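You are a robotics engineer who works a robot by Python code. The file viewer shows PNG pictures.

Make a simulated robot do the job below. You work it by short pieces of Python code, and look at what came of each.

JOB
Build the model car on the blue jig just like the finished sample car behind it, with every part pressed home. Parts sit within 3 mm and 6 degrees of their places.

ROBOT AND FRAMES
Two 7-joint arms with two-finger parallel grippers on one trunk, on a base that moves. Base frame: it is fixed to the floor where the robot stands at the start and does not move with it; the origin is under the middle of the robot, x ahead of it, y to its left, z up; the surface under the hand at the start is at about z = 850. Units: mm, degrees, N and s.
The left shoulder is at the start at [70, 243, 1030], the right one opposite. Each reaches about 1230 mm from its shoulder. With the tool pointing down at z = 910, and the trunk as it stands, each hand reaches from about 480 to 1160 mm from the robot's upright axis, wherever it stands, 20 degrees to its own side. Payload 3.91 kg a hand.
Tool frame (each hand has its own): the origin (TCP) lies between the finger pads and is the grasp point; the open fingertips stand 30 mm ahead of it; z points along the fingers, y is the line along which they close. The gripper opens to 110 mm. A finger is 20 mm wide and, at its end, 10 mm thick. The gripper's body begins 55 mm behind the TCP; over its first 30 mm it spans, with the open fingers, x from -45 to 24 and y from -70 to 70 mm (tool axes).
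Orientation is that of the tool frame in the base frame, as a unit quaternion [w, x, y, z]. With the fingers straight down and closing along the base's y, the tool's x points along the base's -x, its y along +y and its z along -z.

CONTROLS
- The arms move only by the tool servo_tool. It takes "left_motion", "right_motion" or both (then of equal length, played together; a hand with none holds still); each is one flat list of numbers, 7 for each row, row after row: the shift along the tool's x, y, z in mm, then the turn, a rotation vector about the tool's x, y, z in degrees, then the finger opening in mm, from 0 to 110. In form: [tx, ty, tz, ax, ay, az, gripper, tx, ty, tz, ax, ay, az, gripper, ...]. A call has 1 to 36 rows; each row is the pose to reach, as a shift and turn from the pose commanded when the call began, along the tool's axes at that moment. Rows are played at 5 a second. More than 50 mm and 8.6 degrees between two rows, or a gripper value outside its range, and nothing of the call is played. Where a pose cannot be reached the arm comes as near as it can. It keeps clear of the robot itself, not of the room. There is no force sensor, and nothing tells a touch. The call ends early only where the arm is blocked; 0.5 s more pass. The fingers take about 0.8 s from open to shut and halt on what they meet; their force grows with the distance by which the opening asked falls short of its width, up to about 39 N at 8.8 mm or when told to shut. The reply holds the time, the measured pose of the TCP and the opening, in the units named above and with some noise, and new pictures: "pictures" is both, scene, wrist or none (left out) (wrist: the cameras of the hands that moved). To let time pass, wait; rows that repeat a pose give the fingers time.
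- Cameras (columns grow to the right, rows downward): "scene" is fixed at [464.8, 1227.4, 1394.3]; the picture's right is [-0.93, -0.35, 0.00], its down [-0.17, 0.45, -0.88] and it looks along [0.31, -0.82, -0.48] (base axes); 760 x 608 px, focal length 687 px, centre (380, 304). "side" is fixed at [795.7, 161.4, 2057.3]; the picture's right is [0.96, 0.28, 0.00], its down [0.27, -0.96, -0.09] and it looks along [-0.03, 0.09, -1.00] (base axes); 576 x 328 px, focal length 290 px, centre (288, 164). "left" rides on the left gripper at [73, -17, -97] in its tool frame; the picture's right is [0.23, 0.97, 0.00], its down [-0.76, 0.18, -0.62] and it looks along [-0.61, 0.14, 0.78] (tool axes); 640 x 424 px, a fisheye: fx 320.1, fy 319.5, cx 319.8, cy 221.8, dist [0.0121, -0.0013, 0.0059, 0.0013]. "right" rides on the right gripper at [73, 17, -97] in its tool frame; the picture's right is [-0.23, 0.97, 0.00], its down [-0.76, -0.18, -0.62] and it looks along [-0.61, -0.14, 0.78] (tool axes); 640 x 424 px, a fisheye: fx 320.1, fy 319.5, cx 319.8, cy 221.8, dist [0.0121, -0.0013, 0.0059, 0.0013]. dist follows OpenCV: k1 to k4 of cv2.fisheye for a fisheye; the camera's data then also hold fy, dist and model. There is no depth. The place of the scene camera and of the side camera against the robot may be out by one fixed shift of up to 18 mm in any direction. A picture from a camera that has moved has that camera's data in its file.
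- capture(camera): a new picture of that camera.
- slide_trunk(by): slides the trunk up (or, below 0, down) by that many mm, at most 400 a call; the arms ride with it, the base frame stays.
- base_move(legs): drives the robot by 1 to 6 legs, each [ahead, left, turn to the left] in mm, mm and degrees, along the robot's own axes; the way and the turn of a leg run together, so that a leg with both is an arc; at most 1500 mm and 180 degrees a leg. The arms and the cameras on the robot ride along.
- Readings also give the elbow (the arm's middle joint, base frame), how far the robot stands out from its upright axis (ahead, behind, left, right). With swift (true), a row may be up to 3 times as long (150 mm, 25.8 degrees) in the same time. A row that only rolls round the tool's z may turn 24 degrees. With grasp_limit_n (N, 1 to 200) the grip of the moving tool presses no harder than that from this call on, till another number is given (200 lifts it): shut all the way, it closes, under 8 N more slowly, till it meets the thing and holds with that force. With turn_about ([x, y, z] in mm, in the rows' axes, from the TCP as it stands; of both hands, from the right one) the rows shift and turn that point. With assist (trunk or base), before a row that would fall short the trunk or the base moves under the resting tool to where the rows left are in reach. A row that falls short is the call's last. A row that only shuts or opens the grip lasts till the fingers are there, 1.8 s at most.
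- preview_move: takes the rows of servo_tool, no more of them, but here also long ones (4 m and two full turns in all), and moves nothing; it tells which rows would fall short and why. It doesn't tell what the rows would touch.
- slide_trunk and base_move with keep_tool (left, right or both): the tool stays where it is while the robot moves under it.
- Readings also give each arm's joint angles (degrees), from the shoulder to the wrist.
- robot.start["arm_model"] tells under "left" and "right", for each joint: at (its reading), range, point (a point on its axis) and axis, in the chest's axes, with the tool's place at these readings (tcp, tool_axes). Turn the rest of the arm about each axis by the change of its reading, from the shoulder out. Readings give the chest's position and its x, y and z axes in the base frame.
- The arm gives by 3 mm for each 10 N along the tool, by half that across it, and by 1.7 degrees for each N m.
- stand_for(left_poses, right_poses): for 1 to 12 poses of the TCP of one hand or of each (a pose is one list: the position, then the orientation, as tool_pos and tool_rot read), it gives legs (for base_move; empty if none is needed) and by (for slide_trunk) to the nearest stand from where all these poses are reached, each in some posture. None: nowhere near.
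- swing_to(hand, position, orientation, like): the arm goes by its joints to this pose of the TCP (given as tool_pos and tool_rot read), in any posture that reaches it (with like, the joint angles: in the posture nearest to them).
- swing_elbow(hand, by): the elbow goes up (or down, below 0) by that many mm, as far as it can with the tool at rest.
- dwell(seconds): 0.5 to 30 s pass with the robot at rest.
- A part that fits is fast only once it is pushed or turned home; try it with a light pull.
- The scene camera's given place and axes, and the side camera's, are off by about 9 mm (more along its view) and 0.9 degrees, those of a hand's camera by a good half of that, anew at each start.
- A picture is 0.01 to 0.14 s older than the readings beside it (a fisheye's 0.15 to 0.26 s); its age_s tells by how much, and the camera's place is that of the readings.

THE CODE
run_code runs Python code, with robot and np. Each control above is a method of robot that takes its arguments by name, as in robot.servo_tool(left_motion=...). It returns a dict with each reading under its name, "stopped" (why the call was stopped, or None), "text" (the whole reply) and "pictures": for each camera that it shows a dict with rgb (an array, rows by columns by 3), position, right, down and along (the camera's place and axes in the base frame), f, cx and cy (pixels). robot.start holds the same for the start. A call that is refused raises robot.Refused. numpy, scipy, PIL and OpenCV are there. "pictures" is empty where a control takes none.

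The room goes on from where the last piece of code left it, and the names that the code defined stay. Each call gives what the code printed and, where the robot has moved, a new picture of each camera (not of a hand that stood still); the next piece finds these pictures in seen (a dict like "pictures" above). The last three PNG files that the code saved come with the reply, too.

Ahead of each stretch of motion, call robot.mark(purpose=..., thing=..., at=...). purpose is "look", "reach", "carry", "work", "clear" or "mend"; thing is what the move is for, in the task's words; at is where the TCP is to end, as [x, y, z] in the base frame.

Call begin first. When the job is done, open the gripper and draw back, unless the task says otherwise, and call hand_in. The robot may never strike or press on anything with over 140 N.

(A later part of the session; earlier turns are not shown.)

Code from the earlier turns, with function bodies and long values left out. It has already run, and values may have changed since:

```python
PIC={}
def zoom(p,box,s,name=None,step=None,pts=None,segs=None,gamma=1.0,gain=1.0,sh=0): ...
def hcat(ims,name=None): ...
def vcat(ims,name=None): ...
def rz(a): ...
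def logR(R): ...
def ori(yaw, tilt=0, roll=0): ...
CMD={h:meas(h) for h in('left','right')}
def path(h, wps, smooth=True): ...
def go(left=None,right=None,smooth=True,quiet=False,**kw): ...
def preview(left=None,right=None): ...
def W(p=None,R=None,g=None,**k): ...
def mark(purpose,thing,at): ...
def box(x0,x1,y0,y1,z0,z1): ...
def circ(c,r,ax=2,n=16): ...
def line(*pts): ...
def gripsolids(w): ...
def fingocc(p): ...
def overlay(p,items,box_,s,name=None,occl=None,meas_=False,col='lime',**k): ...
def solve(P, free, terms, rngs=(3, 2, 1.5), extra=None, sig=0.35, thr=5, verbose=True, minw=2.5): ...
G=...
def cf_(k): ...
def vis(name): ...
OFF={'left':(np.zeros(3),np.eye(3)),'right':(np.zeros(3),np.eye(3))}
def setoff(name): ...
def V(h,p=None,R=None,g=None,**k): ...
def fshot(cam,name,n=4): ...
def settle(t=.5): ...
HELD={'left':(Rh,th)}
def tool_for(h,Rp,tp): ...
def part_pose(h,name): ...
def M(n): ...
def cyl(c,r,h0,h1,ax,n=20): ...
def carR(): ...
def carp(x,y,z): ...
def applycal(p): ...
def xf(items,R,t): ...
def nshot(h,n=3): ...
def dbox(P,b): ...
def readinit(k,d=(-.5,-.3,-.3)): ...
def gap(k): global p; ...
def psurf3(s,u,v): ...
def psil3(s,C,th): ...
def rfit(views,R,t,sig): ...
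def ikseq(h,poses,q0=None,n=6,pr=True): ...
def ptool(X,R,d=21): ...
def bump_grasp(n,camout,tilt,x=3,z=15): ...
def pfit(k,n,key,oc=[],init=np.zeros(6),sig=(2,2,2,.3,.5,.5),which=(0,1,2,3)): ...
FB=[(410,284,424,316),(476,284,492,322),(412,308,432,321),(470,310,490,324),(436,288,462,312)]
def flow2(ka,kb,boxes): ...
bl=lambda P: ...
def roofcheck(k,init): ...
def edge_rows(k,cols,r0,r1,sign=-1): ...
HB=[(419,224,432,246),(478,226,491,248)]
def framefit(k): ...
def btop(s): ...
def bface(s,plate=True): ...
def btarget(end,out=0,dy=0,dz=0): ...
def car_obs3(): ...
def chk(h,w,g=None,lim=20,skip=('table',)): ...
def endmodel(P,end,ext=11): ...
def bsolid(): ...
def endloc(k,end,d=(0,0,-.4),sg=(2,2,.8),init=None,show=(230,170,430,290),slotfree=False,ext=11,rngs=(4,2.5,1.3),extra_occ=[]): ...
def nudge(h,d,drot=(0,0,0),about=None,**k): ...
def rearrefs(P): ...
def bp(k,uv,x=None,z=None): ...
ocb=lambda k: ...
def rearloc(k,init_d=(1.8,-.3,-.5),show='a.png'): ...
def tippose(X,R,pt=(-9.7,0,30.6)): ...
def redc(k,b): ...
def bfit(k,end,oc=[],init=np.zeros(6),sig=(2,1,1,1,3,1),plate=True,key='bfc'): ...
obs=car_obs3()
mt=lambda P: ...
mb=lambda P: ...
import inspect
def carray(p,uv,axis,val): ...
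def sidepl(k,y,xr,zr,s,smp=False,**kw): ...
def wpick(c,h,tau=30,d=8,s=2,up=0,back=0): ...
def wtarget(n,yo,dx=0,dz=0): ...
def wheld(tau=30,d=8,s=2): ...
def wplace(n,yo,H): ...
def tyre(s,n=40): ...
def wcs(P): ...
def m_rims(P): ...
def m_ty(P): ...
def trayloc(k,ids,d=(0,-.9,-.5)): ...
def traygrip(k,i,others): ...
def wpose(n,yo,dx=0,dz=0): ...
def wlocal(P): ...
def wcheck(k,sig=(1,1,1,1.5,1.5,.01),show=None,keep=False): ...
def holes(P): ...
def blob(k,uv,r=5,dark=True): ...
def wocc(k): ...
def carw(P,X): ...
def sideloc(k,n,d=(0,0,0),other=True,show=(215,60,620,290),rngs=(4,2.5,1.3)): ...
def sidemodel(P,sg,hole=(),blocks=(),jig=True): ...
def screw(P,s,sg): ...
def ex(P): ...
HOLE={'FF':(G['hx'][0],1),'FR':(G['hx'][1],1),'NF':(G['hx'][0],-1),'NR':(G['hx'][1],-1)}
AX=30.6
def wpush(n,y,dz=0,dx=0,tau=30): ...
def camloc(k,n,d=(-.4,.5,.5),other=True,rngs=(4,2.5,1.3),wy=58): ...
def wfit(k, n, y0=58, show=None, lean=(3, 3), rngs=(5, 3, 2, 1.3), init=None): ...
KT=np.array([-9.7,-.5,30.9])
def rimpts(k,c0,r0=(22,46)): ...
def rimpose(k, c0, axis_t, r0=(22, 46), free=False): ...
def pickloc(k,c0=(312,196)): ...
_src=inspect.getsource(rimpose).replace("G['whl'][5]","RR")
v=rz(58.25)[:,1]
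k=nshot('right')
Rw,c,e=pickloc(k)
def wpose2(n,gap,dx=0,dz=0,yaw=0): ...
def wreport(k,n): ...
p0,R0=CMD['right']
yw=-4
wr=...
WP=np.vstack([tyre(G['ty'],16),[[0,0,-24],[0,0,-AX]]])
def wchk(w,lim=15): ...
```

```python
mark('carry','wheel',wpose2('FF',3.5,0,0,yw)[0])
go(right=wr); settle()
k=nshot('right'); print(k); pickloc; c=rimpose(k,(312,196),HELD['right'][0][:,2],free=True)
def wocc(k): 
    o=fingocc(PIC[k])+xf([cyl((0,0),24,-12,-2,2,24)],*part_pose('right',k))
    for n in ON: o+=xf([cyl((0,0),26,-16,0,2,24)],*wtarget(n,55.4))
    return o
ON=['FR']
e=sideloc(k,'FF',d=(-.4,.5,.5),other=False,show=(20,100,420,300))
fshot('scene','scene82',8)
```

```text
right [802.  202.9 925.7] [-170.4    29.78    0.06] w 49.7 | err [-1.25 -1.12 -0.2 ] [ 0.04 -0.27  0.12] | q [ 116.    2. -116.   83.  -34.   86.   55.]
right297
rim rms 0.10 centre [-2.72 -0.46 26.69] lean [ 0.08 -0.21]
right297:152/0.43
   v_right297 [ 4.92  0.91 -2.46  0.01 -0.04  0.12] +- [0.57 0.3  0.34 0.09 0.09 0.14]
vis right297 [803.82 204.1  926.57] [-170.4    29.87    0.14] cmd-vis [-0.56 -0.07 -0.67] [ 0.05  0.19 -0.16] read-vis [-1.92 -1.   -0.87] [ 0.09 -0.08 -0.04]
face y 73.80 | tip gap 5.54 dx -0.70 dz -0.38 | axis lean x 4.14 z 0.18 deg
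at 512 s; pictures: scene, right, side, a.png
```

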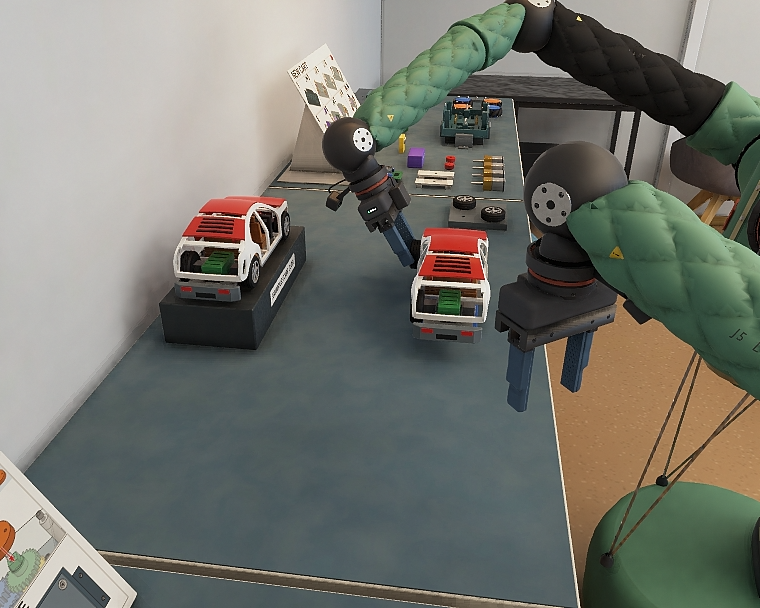

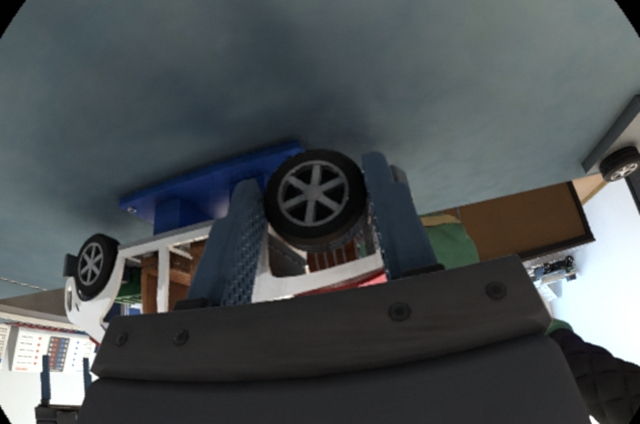

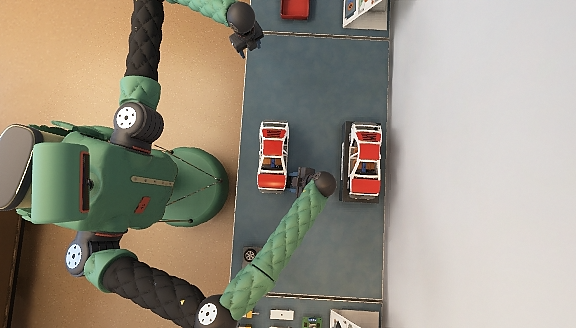

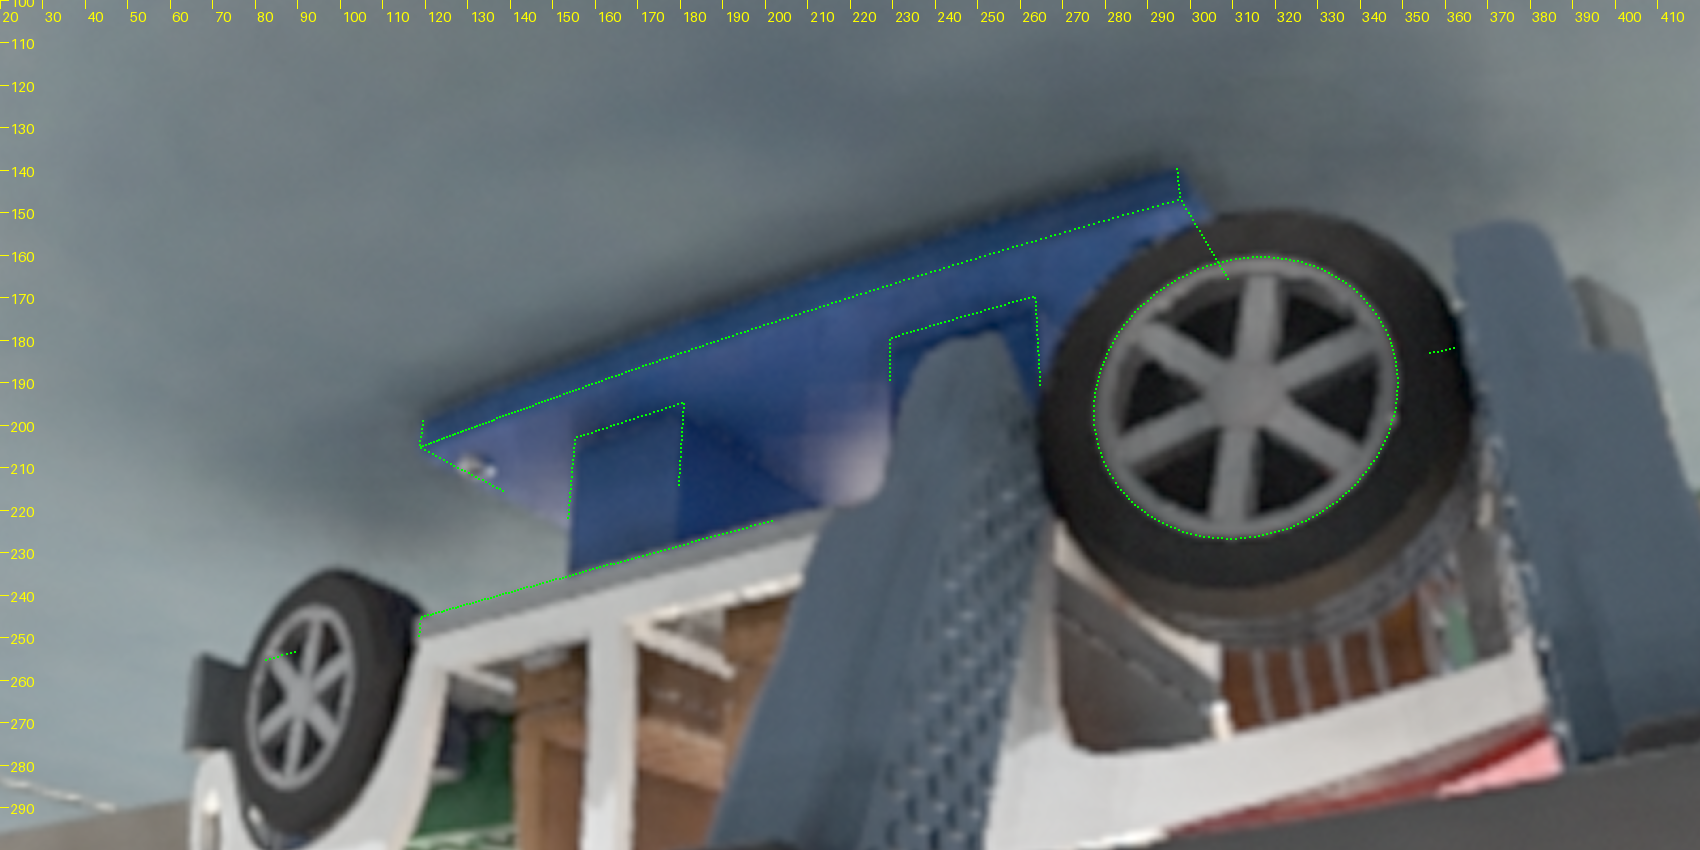

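```python
def extras(P,sg):
    o=[]
    for n in ON:
        if HOLE[n][1]==sg: o+=xf([circ([0,0,0],17.2,2,36)],*wtarget(n,55.4))
    b=G['bfc']; L,te,H=b[0],b[2],b[4]
    for end in(1,-1):
        Rb,tb=btarget(end); s=sg*end; o+=xf([line((0,s*L,0),(te,s*L,0),(b[1],s*b[3],0),(b[1],s*b[3],H))],Rb,tb)
    return o
k='right297'; v0=readinit(k,(-.5,.4,.6)); G['v_'+k]=v0.copy(); applycal(PIC[k])
vcat([overlay(PIC[k],sidemodel(G,1)+extras(G,1),(220,125,420,215),1700,gamma=.5,occl=[]),overlay(PIC[k],sidemodel(G,1)+extras(G,1),(50,180,250,295),1700,gamma=.5,occl=[])],'a.png')
```

```text
at 512 s; pictures: a.png
```

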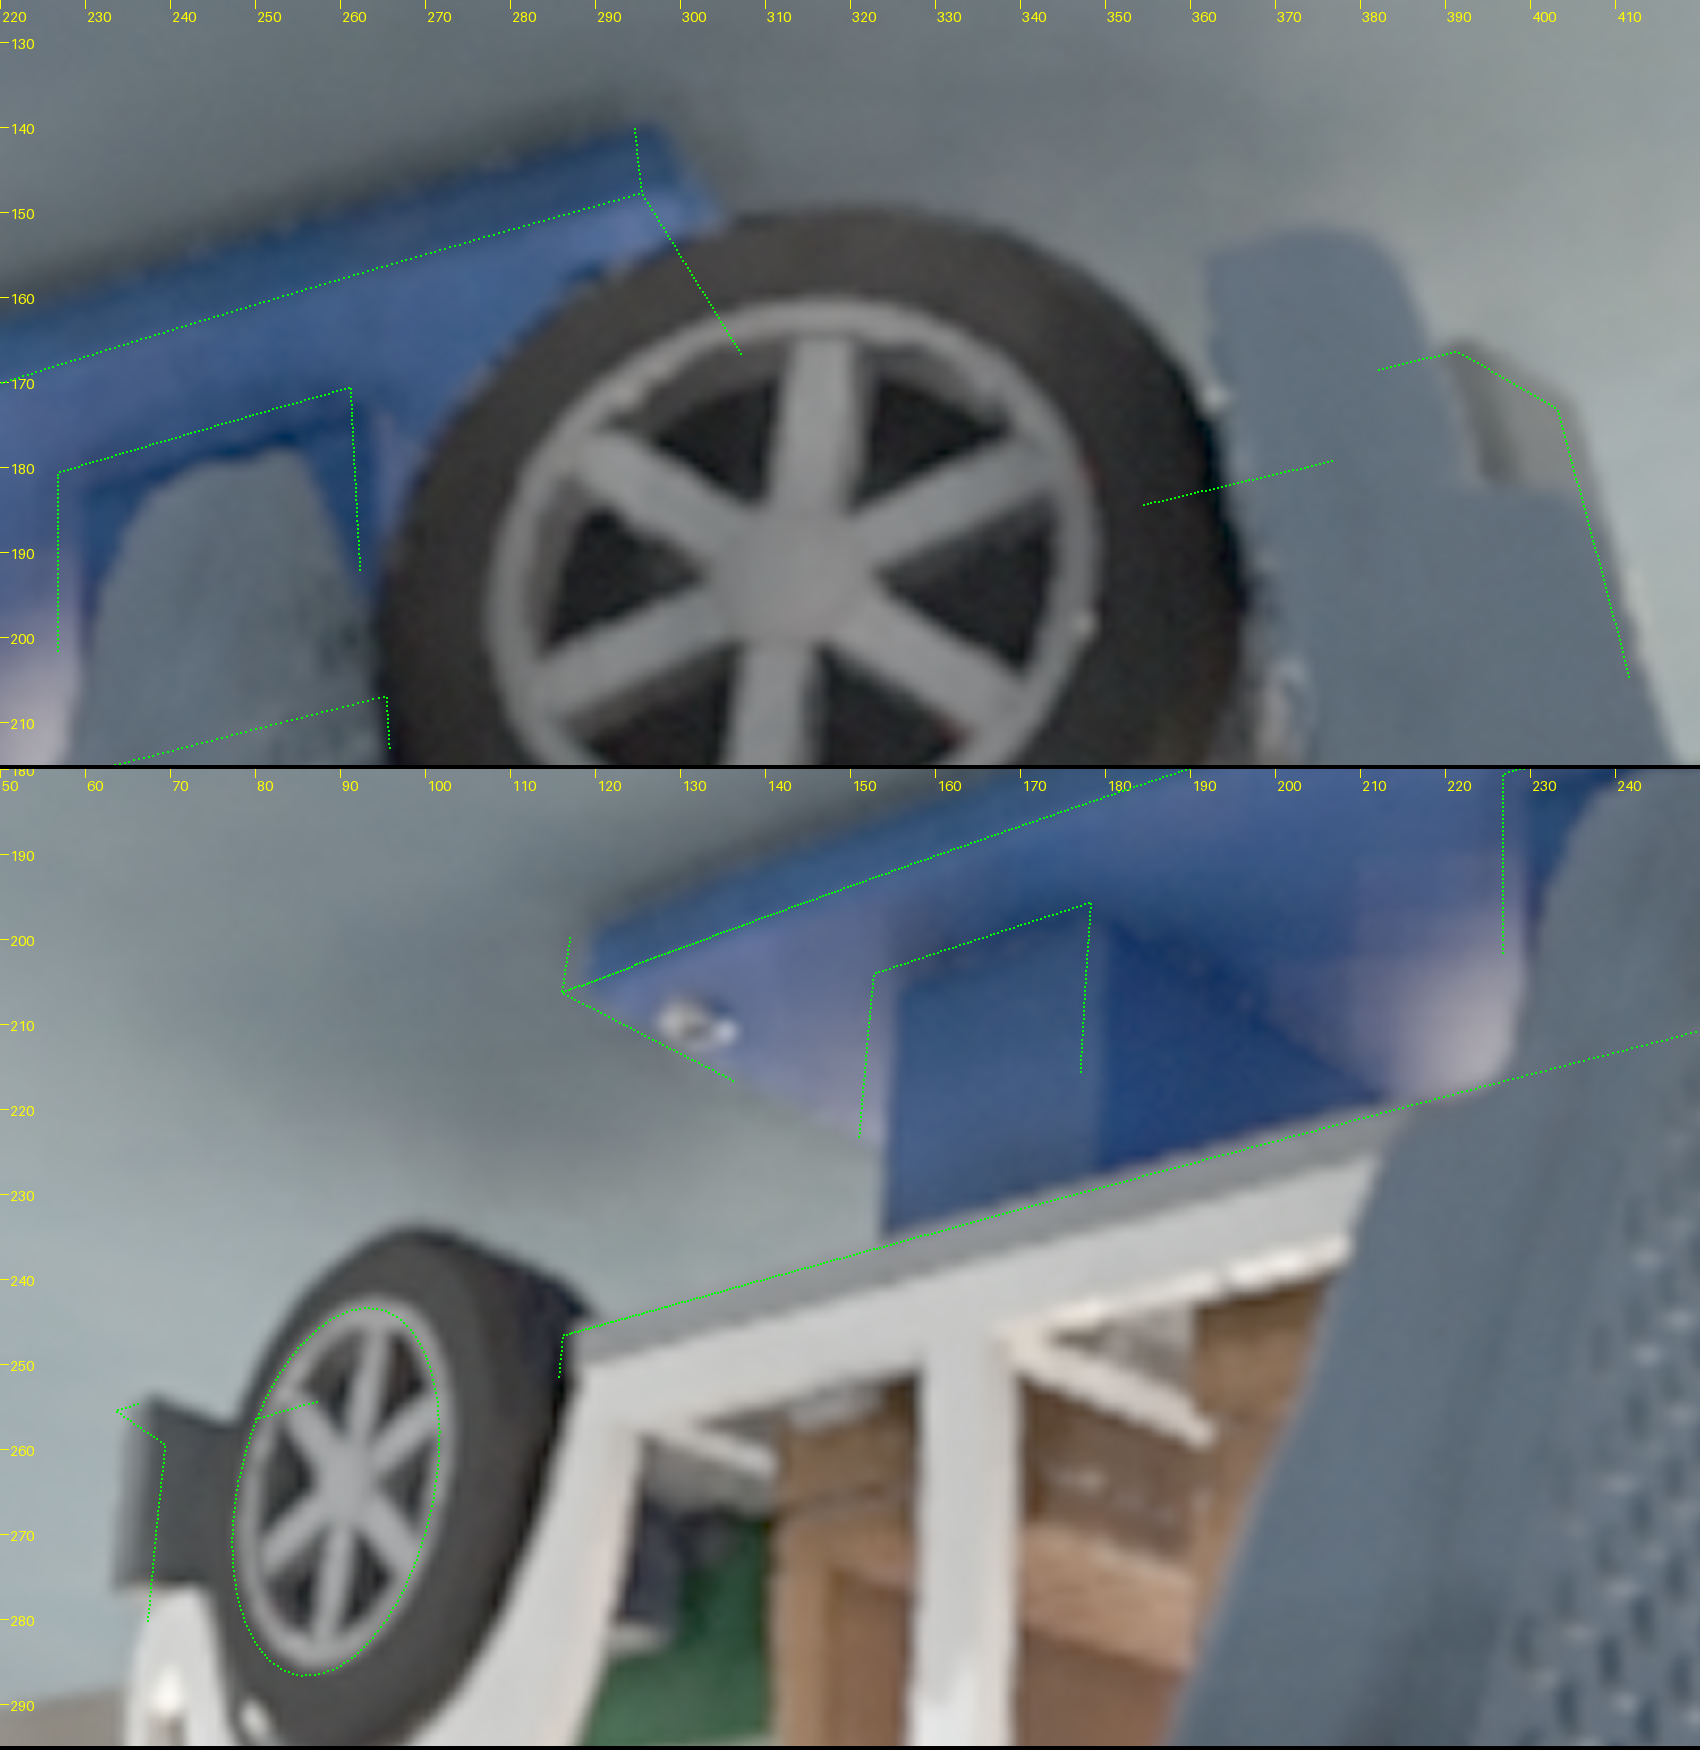

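```python
def extras(P,sg,end):
    o=[]
    for n in ON:
        if HOLE[n][1]==sg: o+=xf([circ([0,0,0],17.2,2,36)],*wtarget(n,55.4))
    b=G['bfc']; L,te,H=b[0],b[2],b[4]
    Rb,tb=btarget(end); s=sg*end; o+=xf([line((0,s*L,0),(te,s*L,0),(b[1],s*b[3],0),(b[1],s*b[3],H))],Rb,tb+Rb@P['bo'+str(end)])
    return o
G['bo1']=np.zeros(3); G['bo-1']=np.zeros(3)
def wocc(k): 
    return fingocc(PIC[k])+xf([cyl((0,0),24,-12,-2,2,24)],*part_pose('right',k))
def sideloc(k,n,d=(0,0,0),show=None,rngs=(4,2.5,1.3),bo=True,held=True):
    x,sg=HOLE[n]; end=int(np.sign(x)); v0=readinit(k,d); G['v_'+k]=v0.copy(); applycal(PIC[k])
    oc=wocc(k) if held else fingocc(PIC[k])+xf([cyl((0,0),26,-16,0,2,24)],*wtarget(n,57))
    on=n[0]+('F' if n[1]=='R' else 'R') in ON; ob=() if on else (-end,)
    def mf(P):
        s=sidemodel(P,sg,ob,ob)
        if on: s=[it for i,it in enumerate(s) if i!=(3 if end>0 else 4)]
        return s+extras(P,sg,end)[:None if bo else -1]
    fr={'v_'+k:((2,2,2,.1,.1,.2),v0)}
    if bo: fr['bo'+str(end)]=((.6,.6,.4),np.zeros(3))
    solve(G,fr,[(k,cf_(k),mf,oc)],rngs,thr=3); applycal(PIC[k]); setoff(k)
    if show: overlay(PIC[k],mf(G),show,1700,'a.png',gamma=.55,occl=oc)
    if held: return wreport(k,n)
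    t,R=vis(k); c=(t+R@KT-G['car'][:3])@carR(); print('corner dx %.2f y %.2f dz %.2f'%(c[0]-x,sg*c[1],c[2]-4.9)); return c
e=sideloc(k,'FF',d=(-1.5,-1,-.3),show=(50,125,420,295))
```

```text
right297:196/0.40
   v_right297 [ 3.85  1.54 -3.3   0.04 -0.09  0.41] +- [0.44 0.27 0.3  0.08 0.09 0.13]
   bo1 [ 0.05  0.03 -0.02] +- [0.44 0.55 0.37]
vis right297 [802.74 204.72 925.72] [-170.11   29.82    0.12] cmd-vis [ 0.52 -0.69  0.18] [ 0.02  0.24 -0.44] read-vis [-0.84 -1.62 -0.02] [ 0.06 -0.03 -0.32]
face y 72.92 | tip gap 4.64 dx -1.34 dz -1.27 | axis lean x 3.85 z 0.23 deg
at 512 s; pictures: a.png
```

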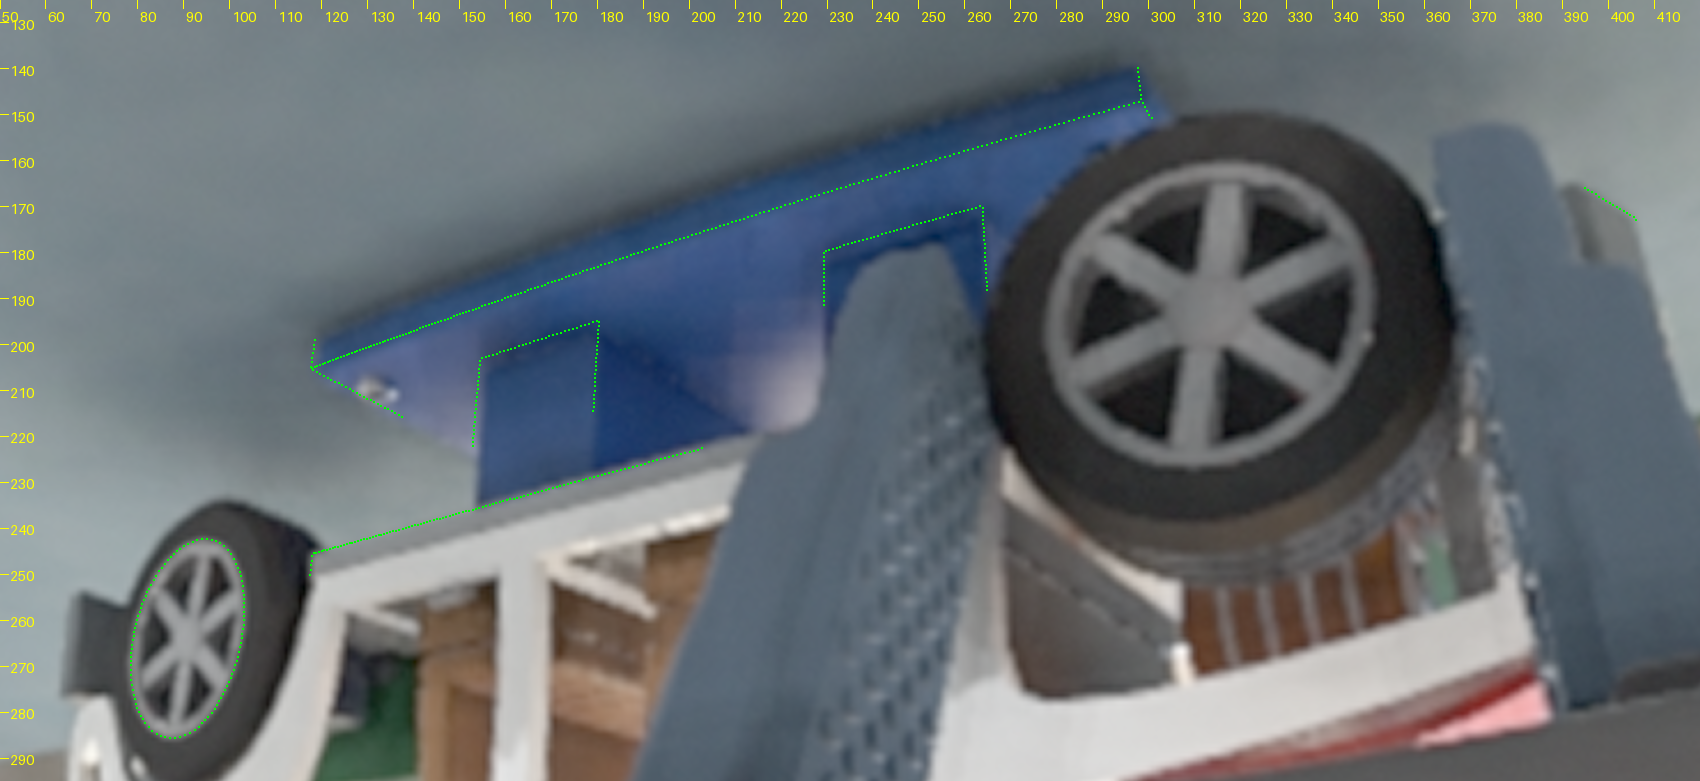

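```python
mark('work','wheel',wpose2('FF',-6,0,0,yw)[0])
go(right=[nudge('right',[.9,-2.5,1.0],v=2.7),nudge('right',[.9,-8,1.0],v=2.2)],smooth=False); settle()
k=nshot('right'); print(k); e=sideloc(k,'FF',d=(-.8,-.8,0),rngs=(3,2,1.3)); c=rimpose(k,(312,196),HELD['right'][0][:,2],free=True)
fshot('scene','scene83',8); flow2('scene82','scene83',FB[:4]+HB)
hcat([zoom(PIC[s],(392,232,437,277),17,gamma=.5) for s in('scene82','scene83')],'a.png')
```

```text
right [796.8 199.9 928.1] [-170.4    29.78    0.06] w 49.7 | err [ 1.1  -1.34  1.21] [ 0.04 -0.27  0.12] | q [ 116.    2. -116.   84.  -34.   86.   55.]
right298
right298:219/0.46
   v_right298 [ 3.09  0.98 -1.94 -0.02 -0.11  0.35] +- [0.42 0.27 0.27 0.08 0.09 0.13]
   bo1 [-0.08  0.11 -0.09] +- [0.3  0.52 0.33]
vis right298 [796.83 201.28 927.19] [-170.25   29.61    0.14] cmd-vis [-1.13 -0.04 -0.3 ] [-0.    0.45 -0.31] read-vis [-0.03 -1.48  1.01] [ 0.12  0.18 -0.33]
face y 66.44 | tip gap -1.82 dx 0.50 dz 0.04 | axis lean x 3.99 z 0.44 deg
rim rms 0.10 centre [-2.67 -0.47 26.62] lean [-0.01 -0.25]
(410, 284) [-0.03  0.  ] 1.0
(476, 284) [-0.01  0.01] 1.0
(412, 308) [-0. -0.] 1.0
(470, 310) [-0.01 -0.  ] 0.999
(419, 224) [ 0.11 -0.25] 0.967
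(478, 226) [ 0.   -0.02] 1.0
at 514 s; pictures: scene, right, side, a.png
```

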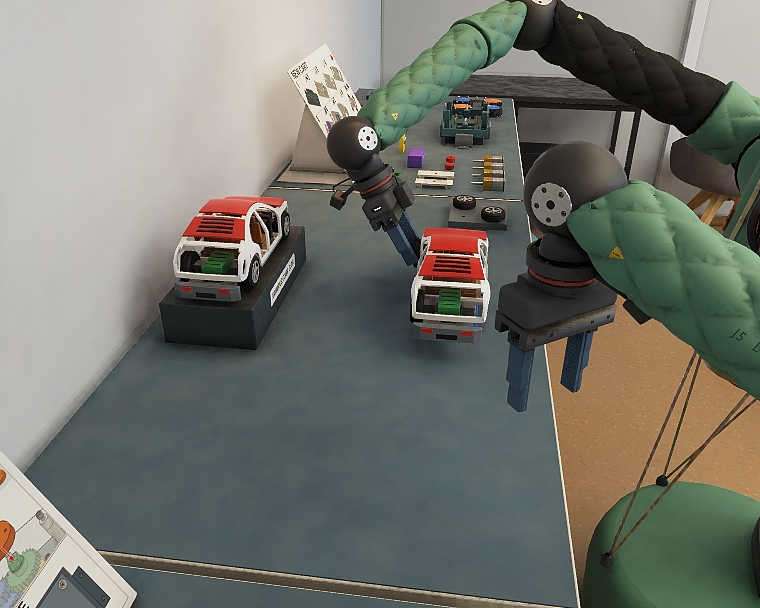

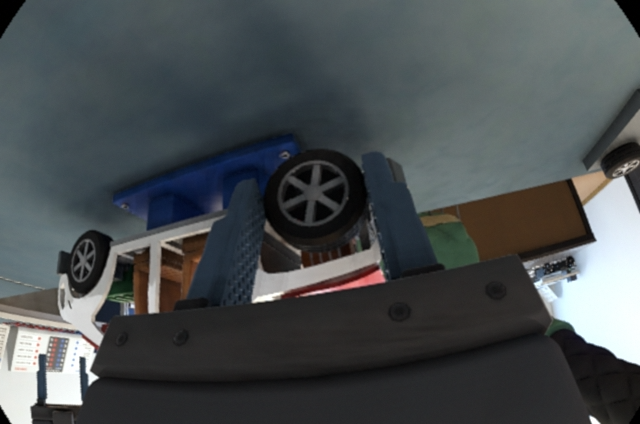

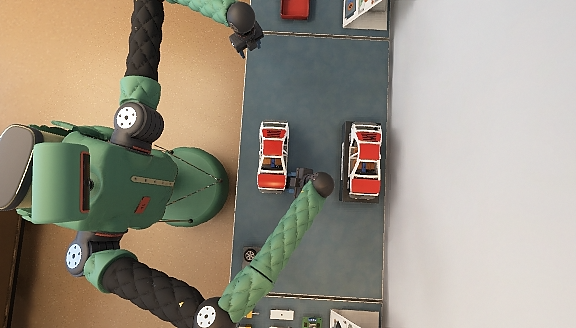

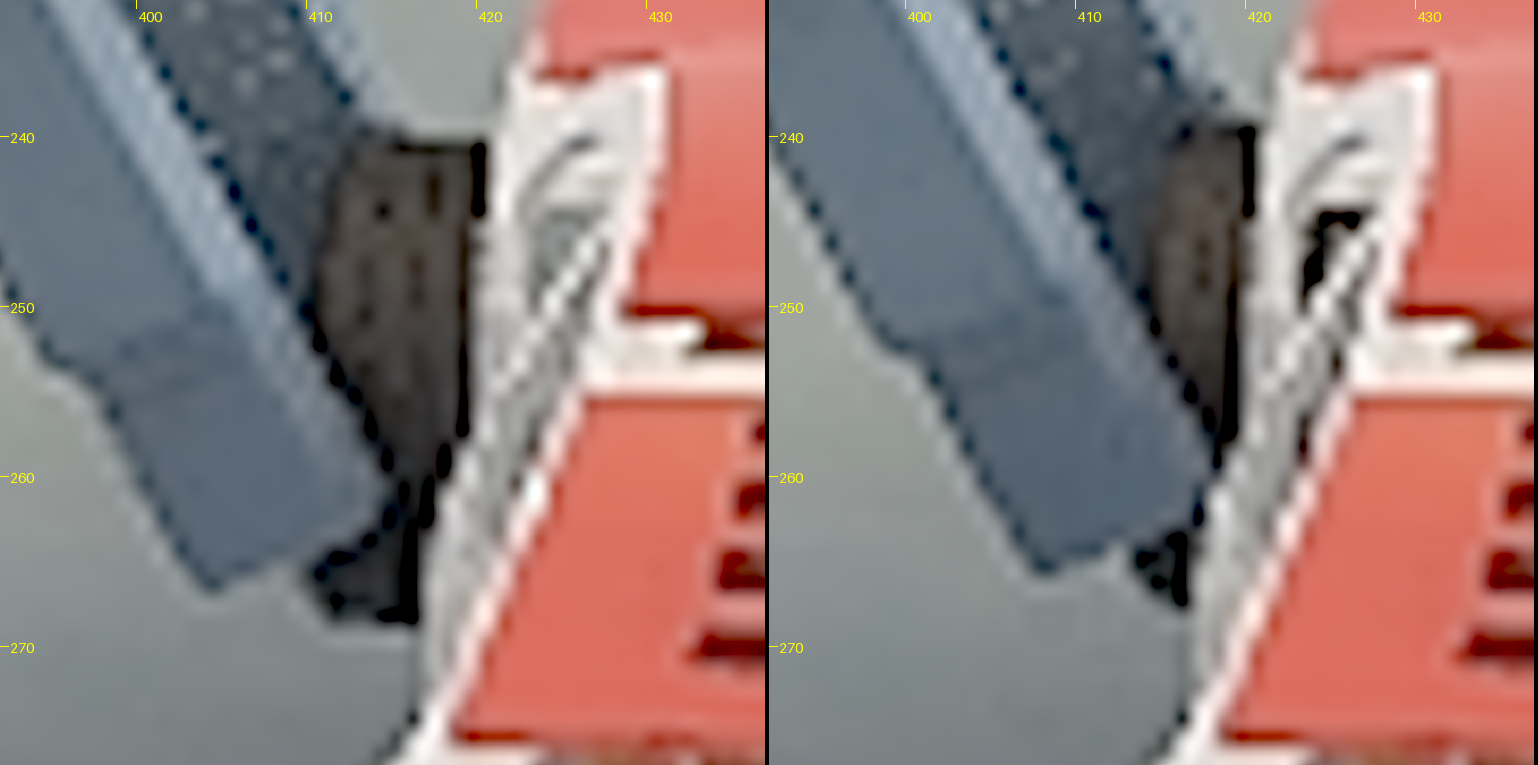

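```python
go(right=[nudge('right',[-.2,-4.3,0],v=2.2)],smooth=False); settle()
k=nshot('right'); print(k); e=sideloc(k,'FF',d=(-.8,-.8,0),rngs=(3,2,1.3)); c=rimpose(k,(312,196),HELD['right'][0][:,2],free=True)
fshot('scene','scene84',8); flow2('scene82','scene84',FB[:4]+HB[1:]+[(440,226,470,240)])
hcat([zoom(PIC[k],(240,135,420,290),5,gamma=.6),zoom(PIC['scene84'],(392,232,437,277),17.2,gamma=.5)],'a.png')
```

```text
right [796.5 199.5 928.5] [-170.77   29.31    0.08] w 49.7 | err [ 5.03 -0.91  1.61] [ 0.1  -0.74 -0.24] | q [ 116.    2. -116.   84.  -34.   85.   56.]
right299
right299:213/0.37
   v_right299 [ 3.25  0.37 -2.46  0.03 -0.11  0.4 ] +- [0.41 0.3  0.27 0.08 0.09 0.12]
   bo1 [ 0.16  0.1  -0.06] +- [0.31 0.51 0.32]
vis right299 [796.73 200.85 927.97] [-170.36   28.94    0.18] cmd-vis [-5.26 -0.44 -1.08] [-0.07  1.11 -0.22] read-vis [-1.73 -0.55  0.63] [ 0.08  0.13 -0.36]
face y 66.50 | tip gap -1.76 dx 0.86 dz 0.28 | axis lean x 4.07 z 1.11 deg
rim rms 0.09 centre [-2.74 -0.49 26.74] lean [-0.11  0.  ]
(410, 284) [-0.01  0.  ] 0.999
(476, 284) [-0.05  0.04] 0.998
(412, 308) [ 0.02 -0.01] 1.0
(470, 310) [-0.04 -0.01] 0.998
(478, 226) [-0.   -0.02] 1.0
(440, 226) [-0.06  0.  ] 0.999
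at 515 s; pictures: scene, side, a.png
```

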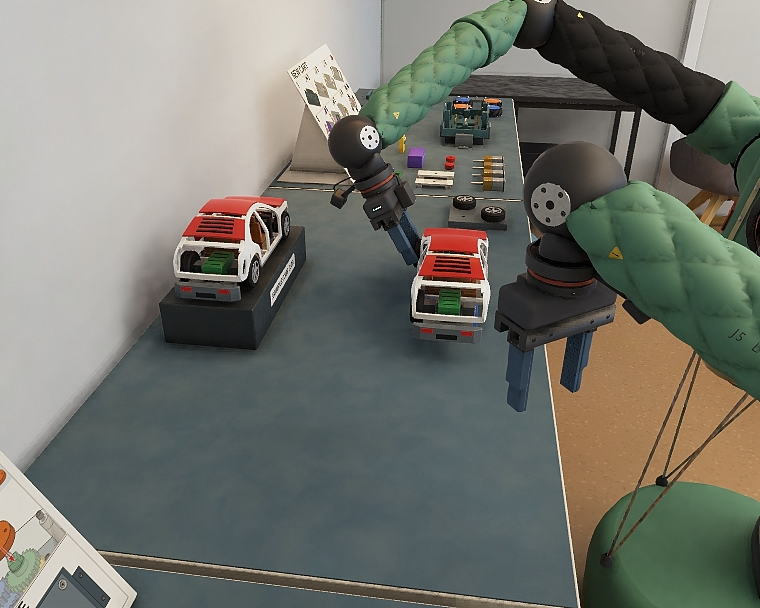

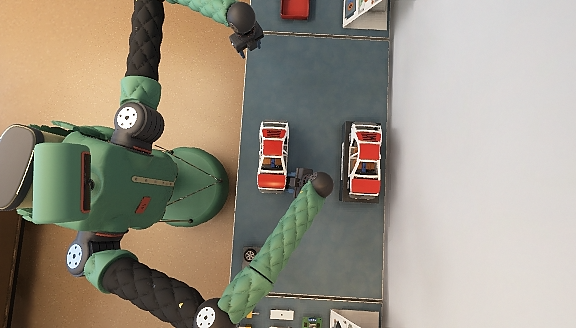

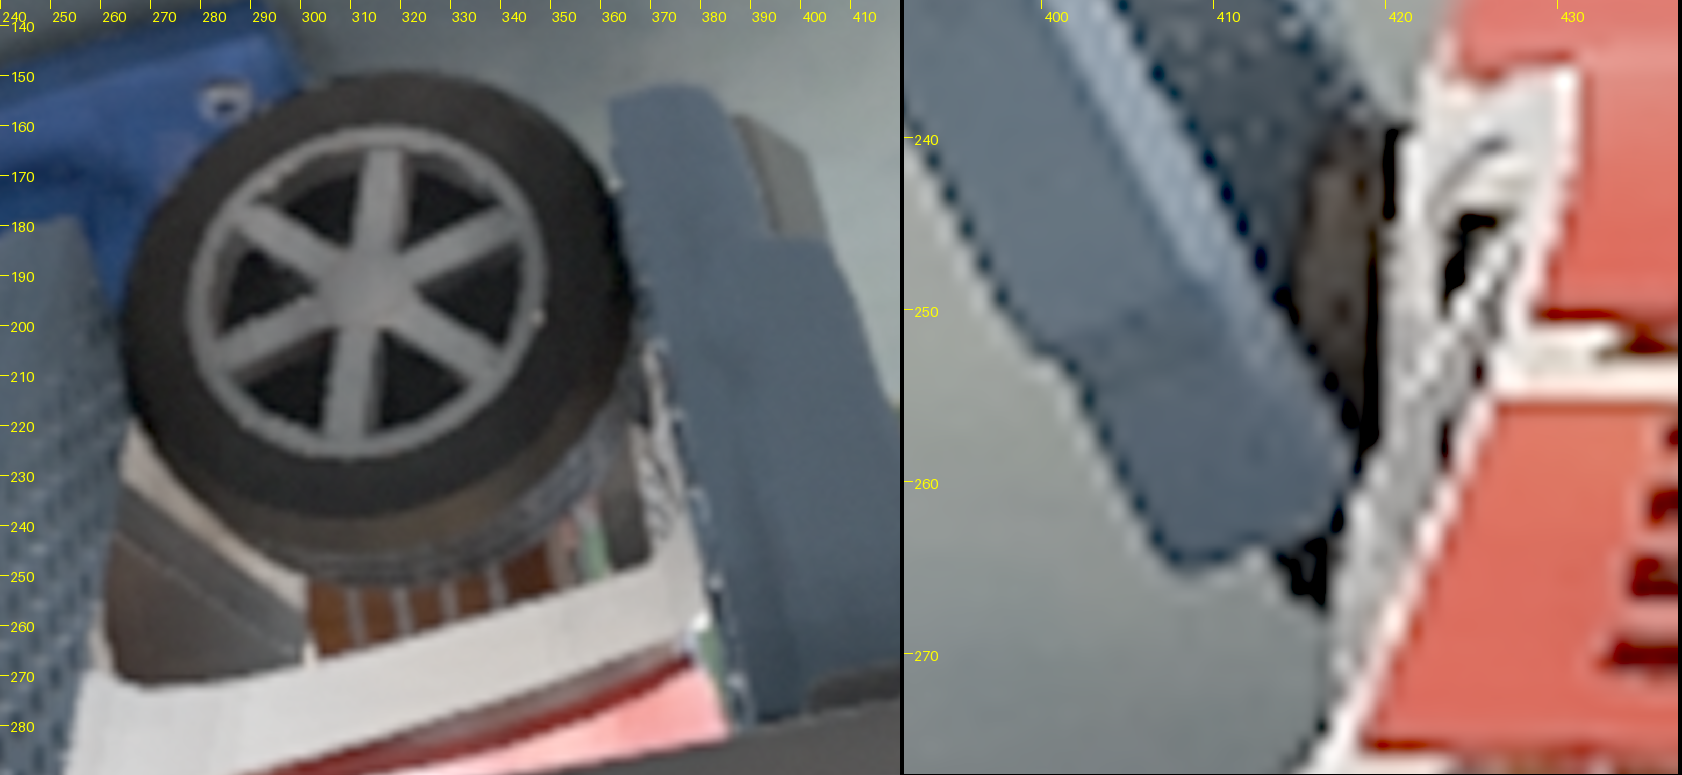

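```python
def witems(k):
    Rp,tp=part_pose('right',k); return xf([circ([0,0,z],r,2,32) for r,z in[(22.5,-.5),(25.5,-3.5),(25.5,-14)]],Rp,tp)+[s for s in gripsolids(PIC[k]['w'])[:0]]
def fitems(k):
    t,R=vis(k); return xf([box(-10,10,s*24.8,s*34.8,3,31.4) for s in(-1,1)],R,t)
ims=[overlay(PIC['scene84'],witems('right299')+fitems('right299'),(398,234,428,274),20,gamma=.5,occl=[]),overlay(PIC['scene82'],witems('right297')+fitems('right297'),(398,234,428,274),20,gamma=.5,occl=[]),overlay(PIC['scene74'],witems('right285')+fitems('right285'),(390,285,420,325),20,gamma=.5,occl=[])]
hcat(ims,'a.png')
for q in('right297','right298','right299'): print(q,((PIC[q]['tp']-G['car'][:3])@carR()).round(2),((vis(q)[0]-G['car'][:3])@carR()).round(2),((PIC[q]['cmd'][0]-G['car'][:3])@carR()).round(2),carR().T@logR(PIC[q]['tR']@PIC[q]['cmd'][1].T))
for q in('right284','right285','right286'): print(q,((PIC[q]['tp']-G['car'][:3])@carR()).round(2),((vis(q)[0]-G['car'][:3])@carR()).round(2),((PIC[q]['cmd'][0]-G['car'][:3])@carR()).round(2))
```

```text
right297 [93.   87.25 25.4 ] [91.63 88.45 25.42] [92.43 88.79 25.6 ] [ 0.27 -0.03  0.12]
right298 [94.99 81.52 27.9 ] [93.57 81.9  26.9 ] [93.33 80.79 26.6 ] [ 0.28  0.05 -0.02]
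right299 [94.08 79.89 28.3 ] [93.96 81.7  27.67] [93.13 76.49 26.6 ] [ 0.99 -0.09 -0.13]
right284 [-94.99  86.98  24.88] [-94.69  87.2   24.47] [-95.29  88.79  23.55]
right285 [-92.68  81.27  24.48] [-94.09  81.14  23.9 ] [-94.89  81.79  23.55]
right286 [-95.53  77.64  24.99] [-94.77  78.05  24.34] [-94.89  77.79  23.55]
at 515 s; pictures: a.png
```

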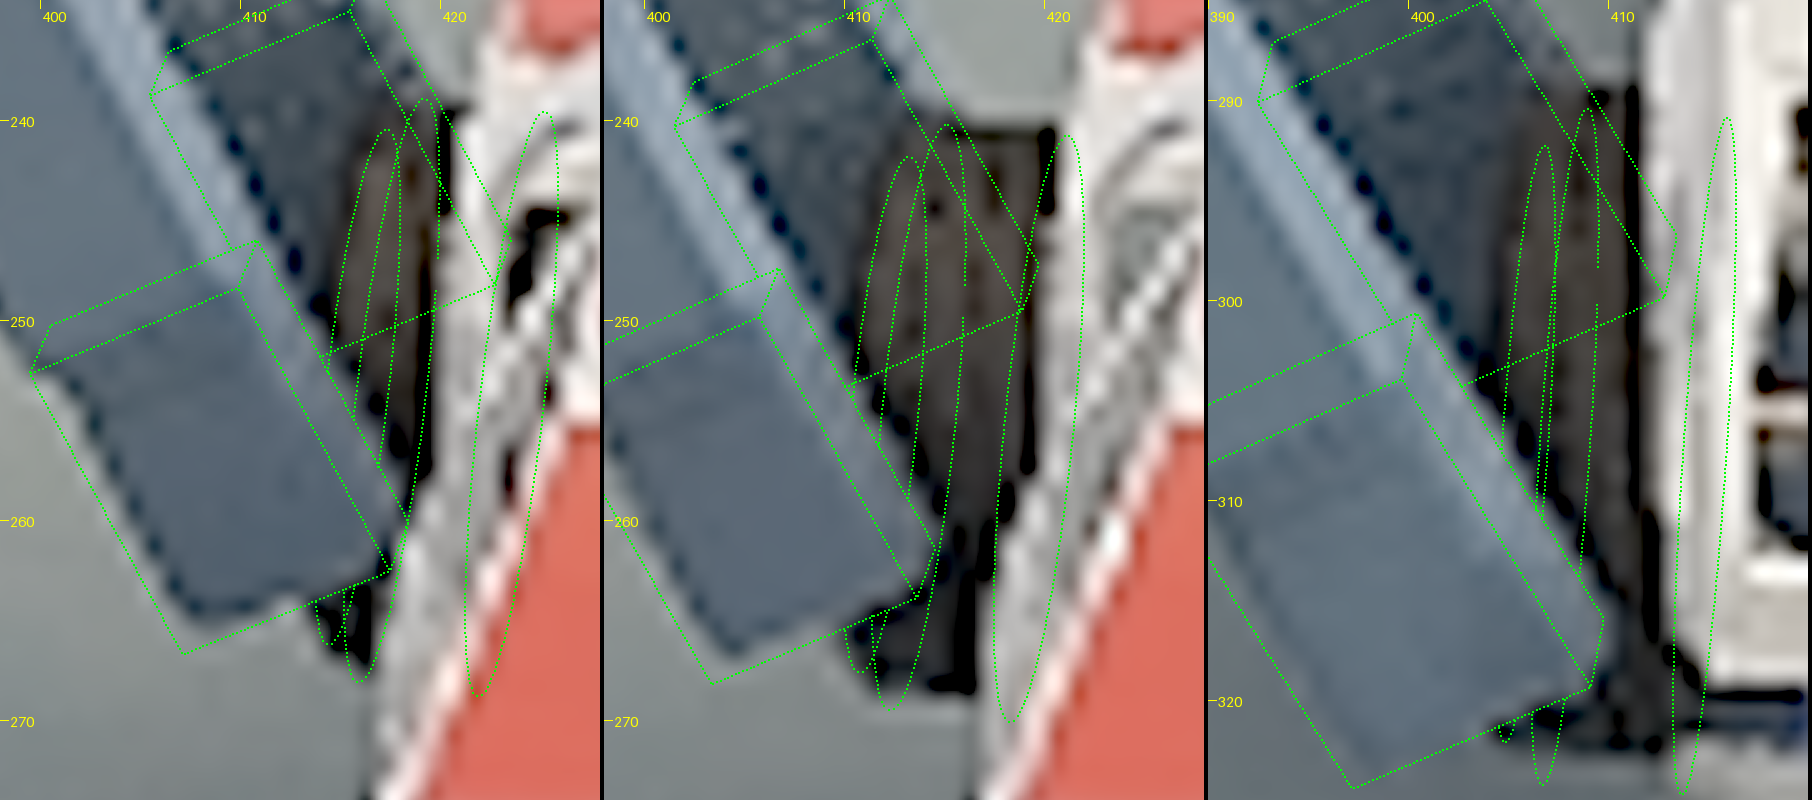

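```python
mark('mend','wheel',wpose2('FF',0,0,0,yw)[0])
go(right=[nudge('right',[-.3,4,0],v=2.1),nudge('right',[-.8,5.5,-.2],v=2)],smooth=False); settle()
k=nshot('right'); print(k); e=sideloc(k,'FF',d=(-.8,-.8,0),rngs=(3,2,1.3)); c=rimpose(k,(312,196),HELD['right'][0][:,2],free=True)
q=k; print(q,((PIC[q]['tp']-G['car'][:3])@carR()).round(2),((vis(q)[0]-G['car'][:3])@carR()).round(2),((PIC[q]['cmd'][0]-G['car'][:3])@carR()).round(2),carR().T@logR(PIC[q]['tR']@PIC[q]['cmd'][1].T))
```

```text
right [795.  200.8 926.9] [-170.49   29.88   -0.04] w 49.7 | err [-1.62 -1.7   0.21] [ 0.11 -0.15 -0.02] | q [ 116.    2. -116.   84.  -34.   86.   55.]
right300
right300:218/0.48
   v_right300 [ 2.18  1.98 -2.34 -0.   -0.11  0.35] +- [0.42 0.27 0.27 0.08 0.09 0.12]
   bo1 [-0.42  0.05 -0.08] +- [0.33 0.52 0.33]
vis right300 [796.17 202.27 925.8 ] [-170.15   29.82    0.18] cmd-vis [0.46 0.22 0.9 ] [ 0.07  0.25 -0.43] read-vis [-0.67 -1.67  0.8 ] [ 0.18  0.1  -0.45]
face y 65.95 | tip gap -2.32 dx -0.52 dz -1.19 | axis lean x 3.87 z 0.23 deg
rim rms 0.10 centre [-2.64 -0.44 26.55] lean [ 0.01 -0.26]
right300 [93.91 80.44 26.3 ] [92.44 81.49 25.5 ] [92.33 81.99 26.4 ] [ 0.17  0.07 -0.02]
at 517 s; pictures: scene, side
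```

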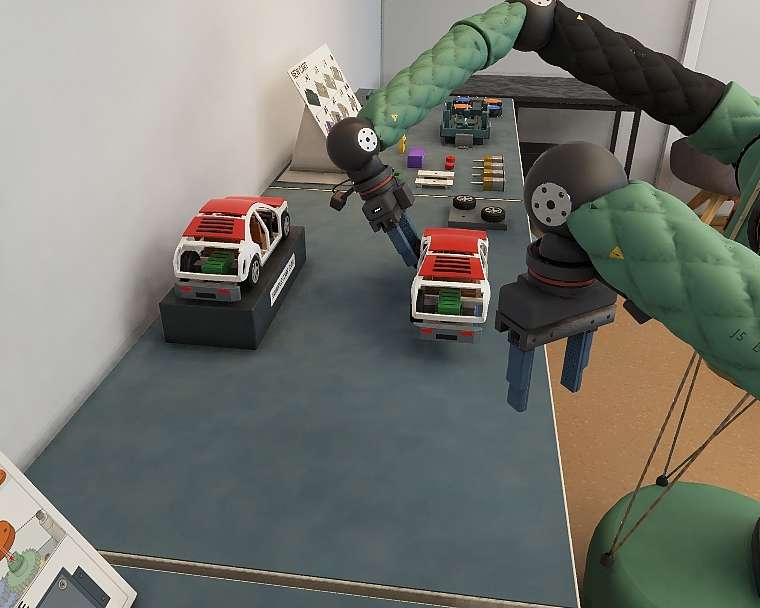

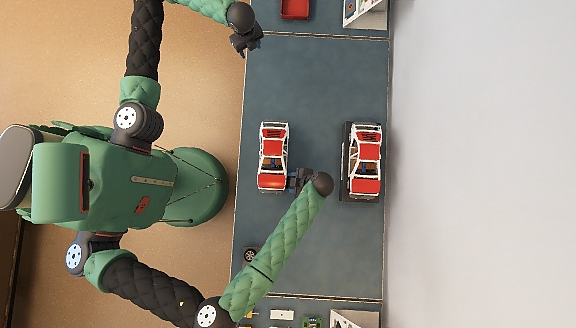

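```python
def st(q): print(q,((PIC[q]['tp']-G['car'][:3])@carR()).round(2),((vis(q)[0]-G['car'][:3])@carR()).round(2),((PIC[q]['cmd'][0]-G['car'][:3])@carR()).round(2),carR().T@logR(PIC[q]['tR']@PIC[q]['cmd'][1].T))
mark('work','wheel',wpose2('FF',-6,0,0,yw)[0])
go(right=[nudge('right',[0,-3.2,0],v=1.6)],smooth=False); settle()
k=nshot('right'); e=sideloc(k,'FF',d=(-.8,-1.3,.6),rngs=(3,2,1.3)); st(k)
```

```text
right [791.9 200.8 927.3] [-170.49   29.88   -0.04] w 49.7 | err [-1.62 -0.93  0.61] [ 0.11 -0.15 -0.02] | q [ 116.    2. -116.   84.  -34.   86.   56.]
right301:229/0.49
   v_right301 [ 3.92  1.88 -1.42  0.   -0.12  0.32] +- [0.42 0.28 0.27 0.08 0.09 0.12]
   bo1 [-0.14  0.2  -0.15] +- [0.31 0.5  0.31]
vis right301 [793.44 202.47 926.44] [-170.24   29.77    0.18] cmd-vis [ 0.08 -0.74  0.26] [ 0.07  0.3  -0.34] read-vis [-1.54 -1.67  0.86] [ 0.18  0.15 -0.37]
face y 63.37 | tip gap -4.89 dx -1.44 dz -0.58 | axis lean x 3.95 z 0.28 deg
right301 [92.85 76.99 27.  ] [91.59 78.89 26.14] [92.33 78.79 26.4 ] [ 0.17  0.07 -0.02]
at 518 s; pictures: scene, right, side
```

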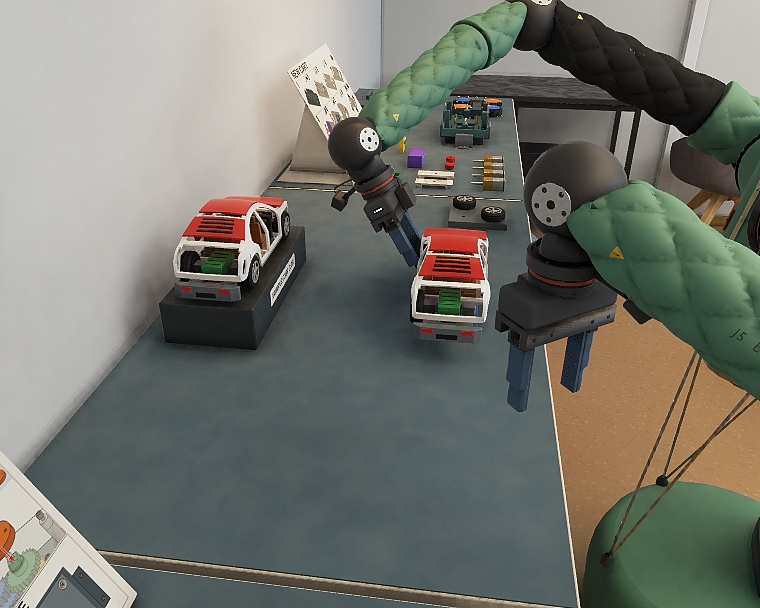

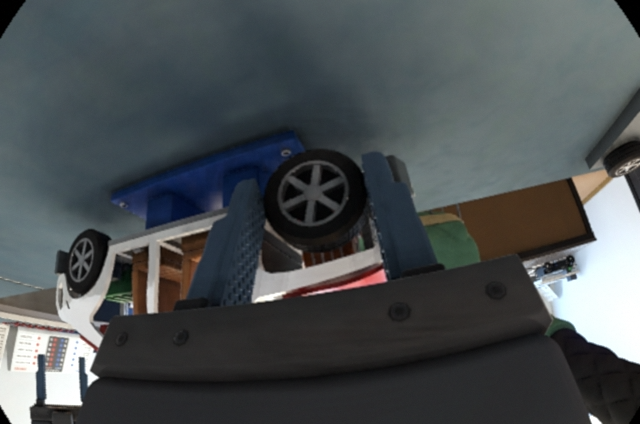

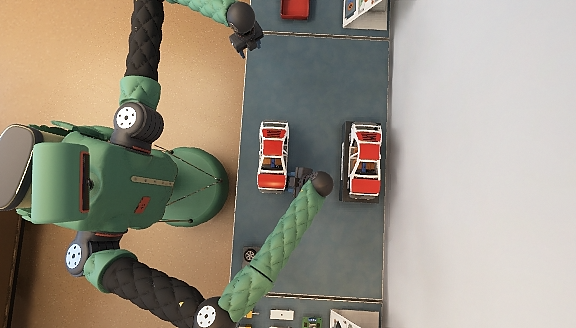

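```python
go(right=[nudge('right',[0,-3.2,0],v=1.6)],smooth=False); settle()
k=nshot('right'); e=sideloc(k,'FF',d=(-1.2,-1.5,.7),rngs=(3,2,1.3)); st(k); c=rimpose(k,(312,196),HELD['right'][0][:,2],free=True)
fshot('scene','scene85',8); flow2('scene82','scene85',FB[:4]+HB[1:]+[(440,226,470,240)])
hcat([zoom(PIC[k],(240,135,420,290),5,gamma=.6),zoom(PIC['scene85'],(392,232,437,277),17.2,gamma=.5)],'a.png')
```

```text
right [790.8 200.6 927.8] [-170.51   29.52   -0.01] w 49.7 | err [ 0.39 -0.37  1.11] [ 0.14 -0.51 -0.02] | q [ 116.    2. -116.   85.  -34.   86.   56.]
right302:209/0.42
   v_right302 [ 3.24  1.02 -3.38 -0.01 -0.14  0.31] +- [0.41 0.25 0.27 0.08 0.09 0.12]
   bo1 [-0.37  0.13 -0.12] +- [0.29 0.49 0.31]
vis right302 [791.42 202.28 926.61] [-170.21   29.39    0.07] cmd-vis [-1.01 -1.31  0.08] [-0.09  0.65 -0.32] read-vis [-0.72 -1.88  1.19] [ 0.05  0.14 -0.34]
face y 61.51 | tip gap -6.75 dx -1.78 dz -0.71 | axis lean x 3.98 z 0.66 deg
right302 [92.96 75.73 27.5 ] [91.3  76.88 26.32] [92.33 75.59 26.4 ] [ 0.53  0.01 -0.02]
rim rms 0.10 centre [-2.54 -0.42 26.41] lean [-0.1  -0.31]
(410, 284) [-0.08 -0.  ] 0.997
(476, 284) [-0.04  0.04] 0.998
(412, 308) [ 0. -0.] 1.0
(470, 310) [-0.04 -0.01] 0.998
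(478, 226) [ 0.01 -0.01] 1.0
(440, 226) [-0.02  0.  ] 1.0
at 519 s; pictures: scene, side, a.png
```

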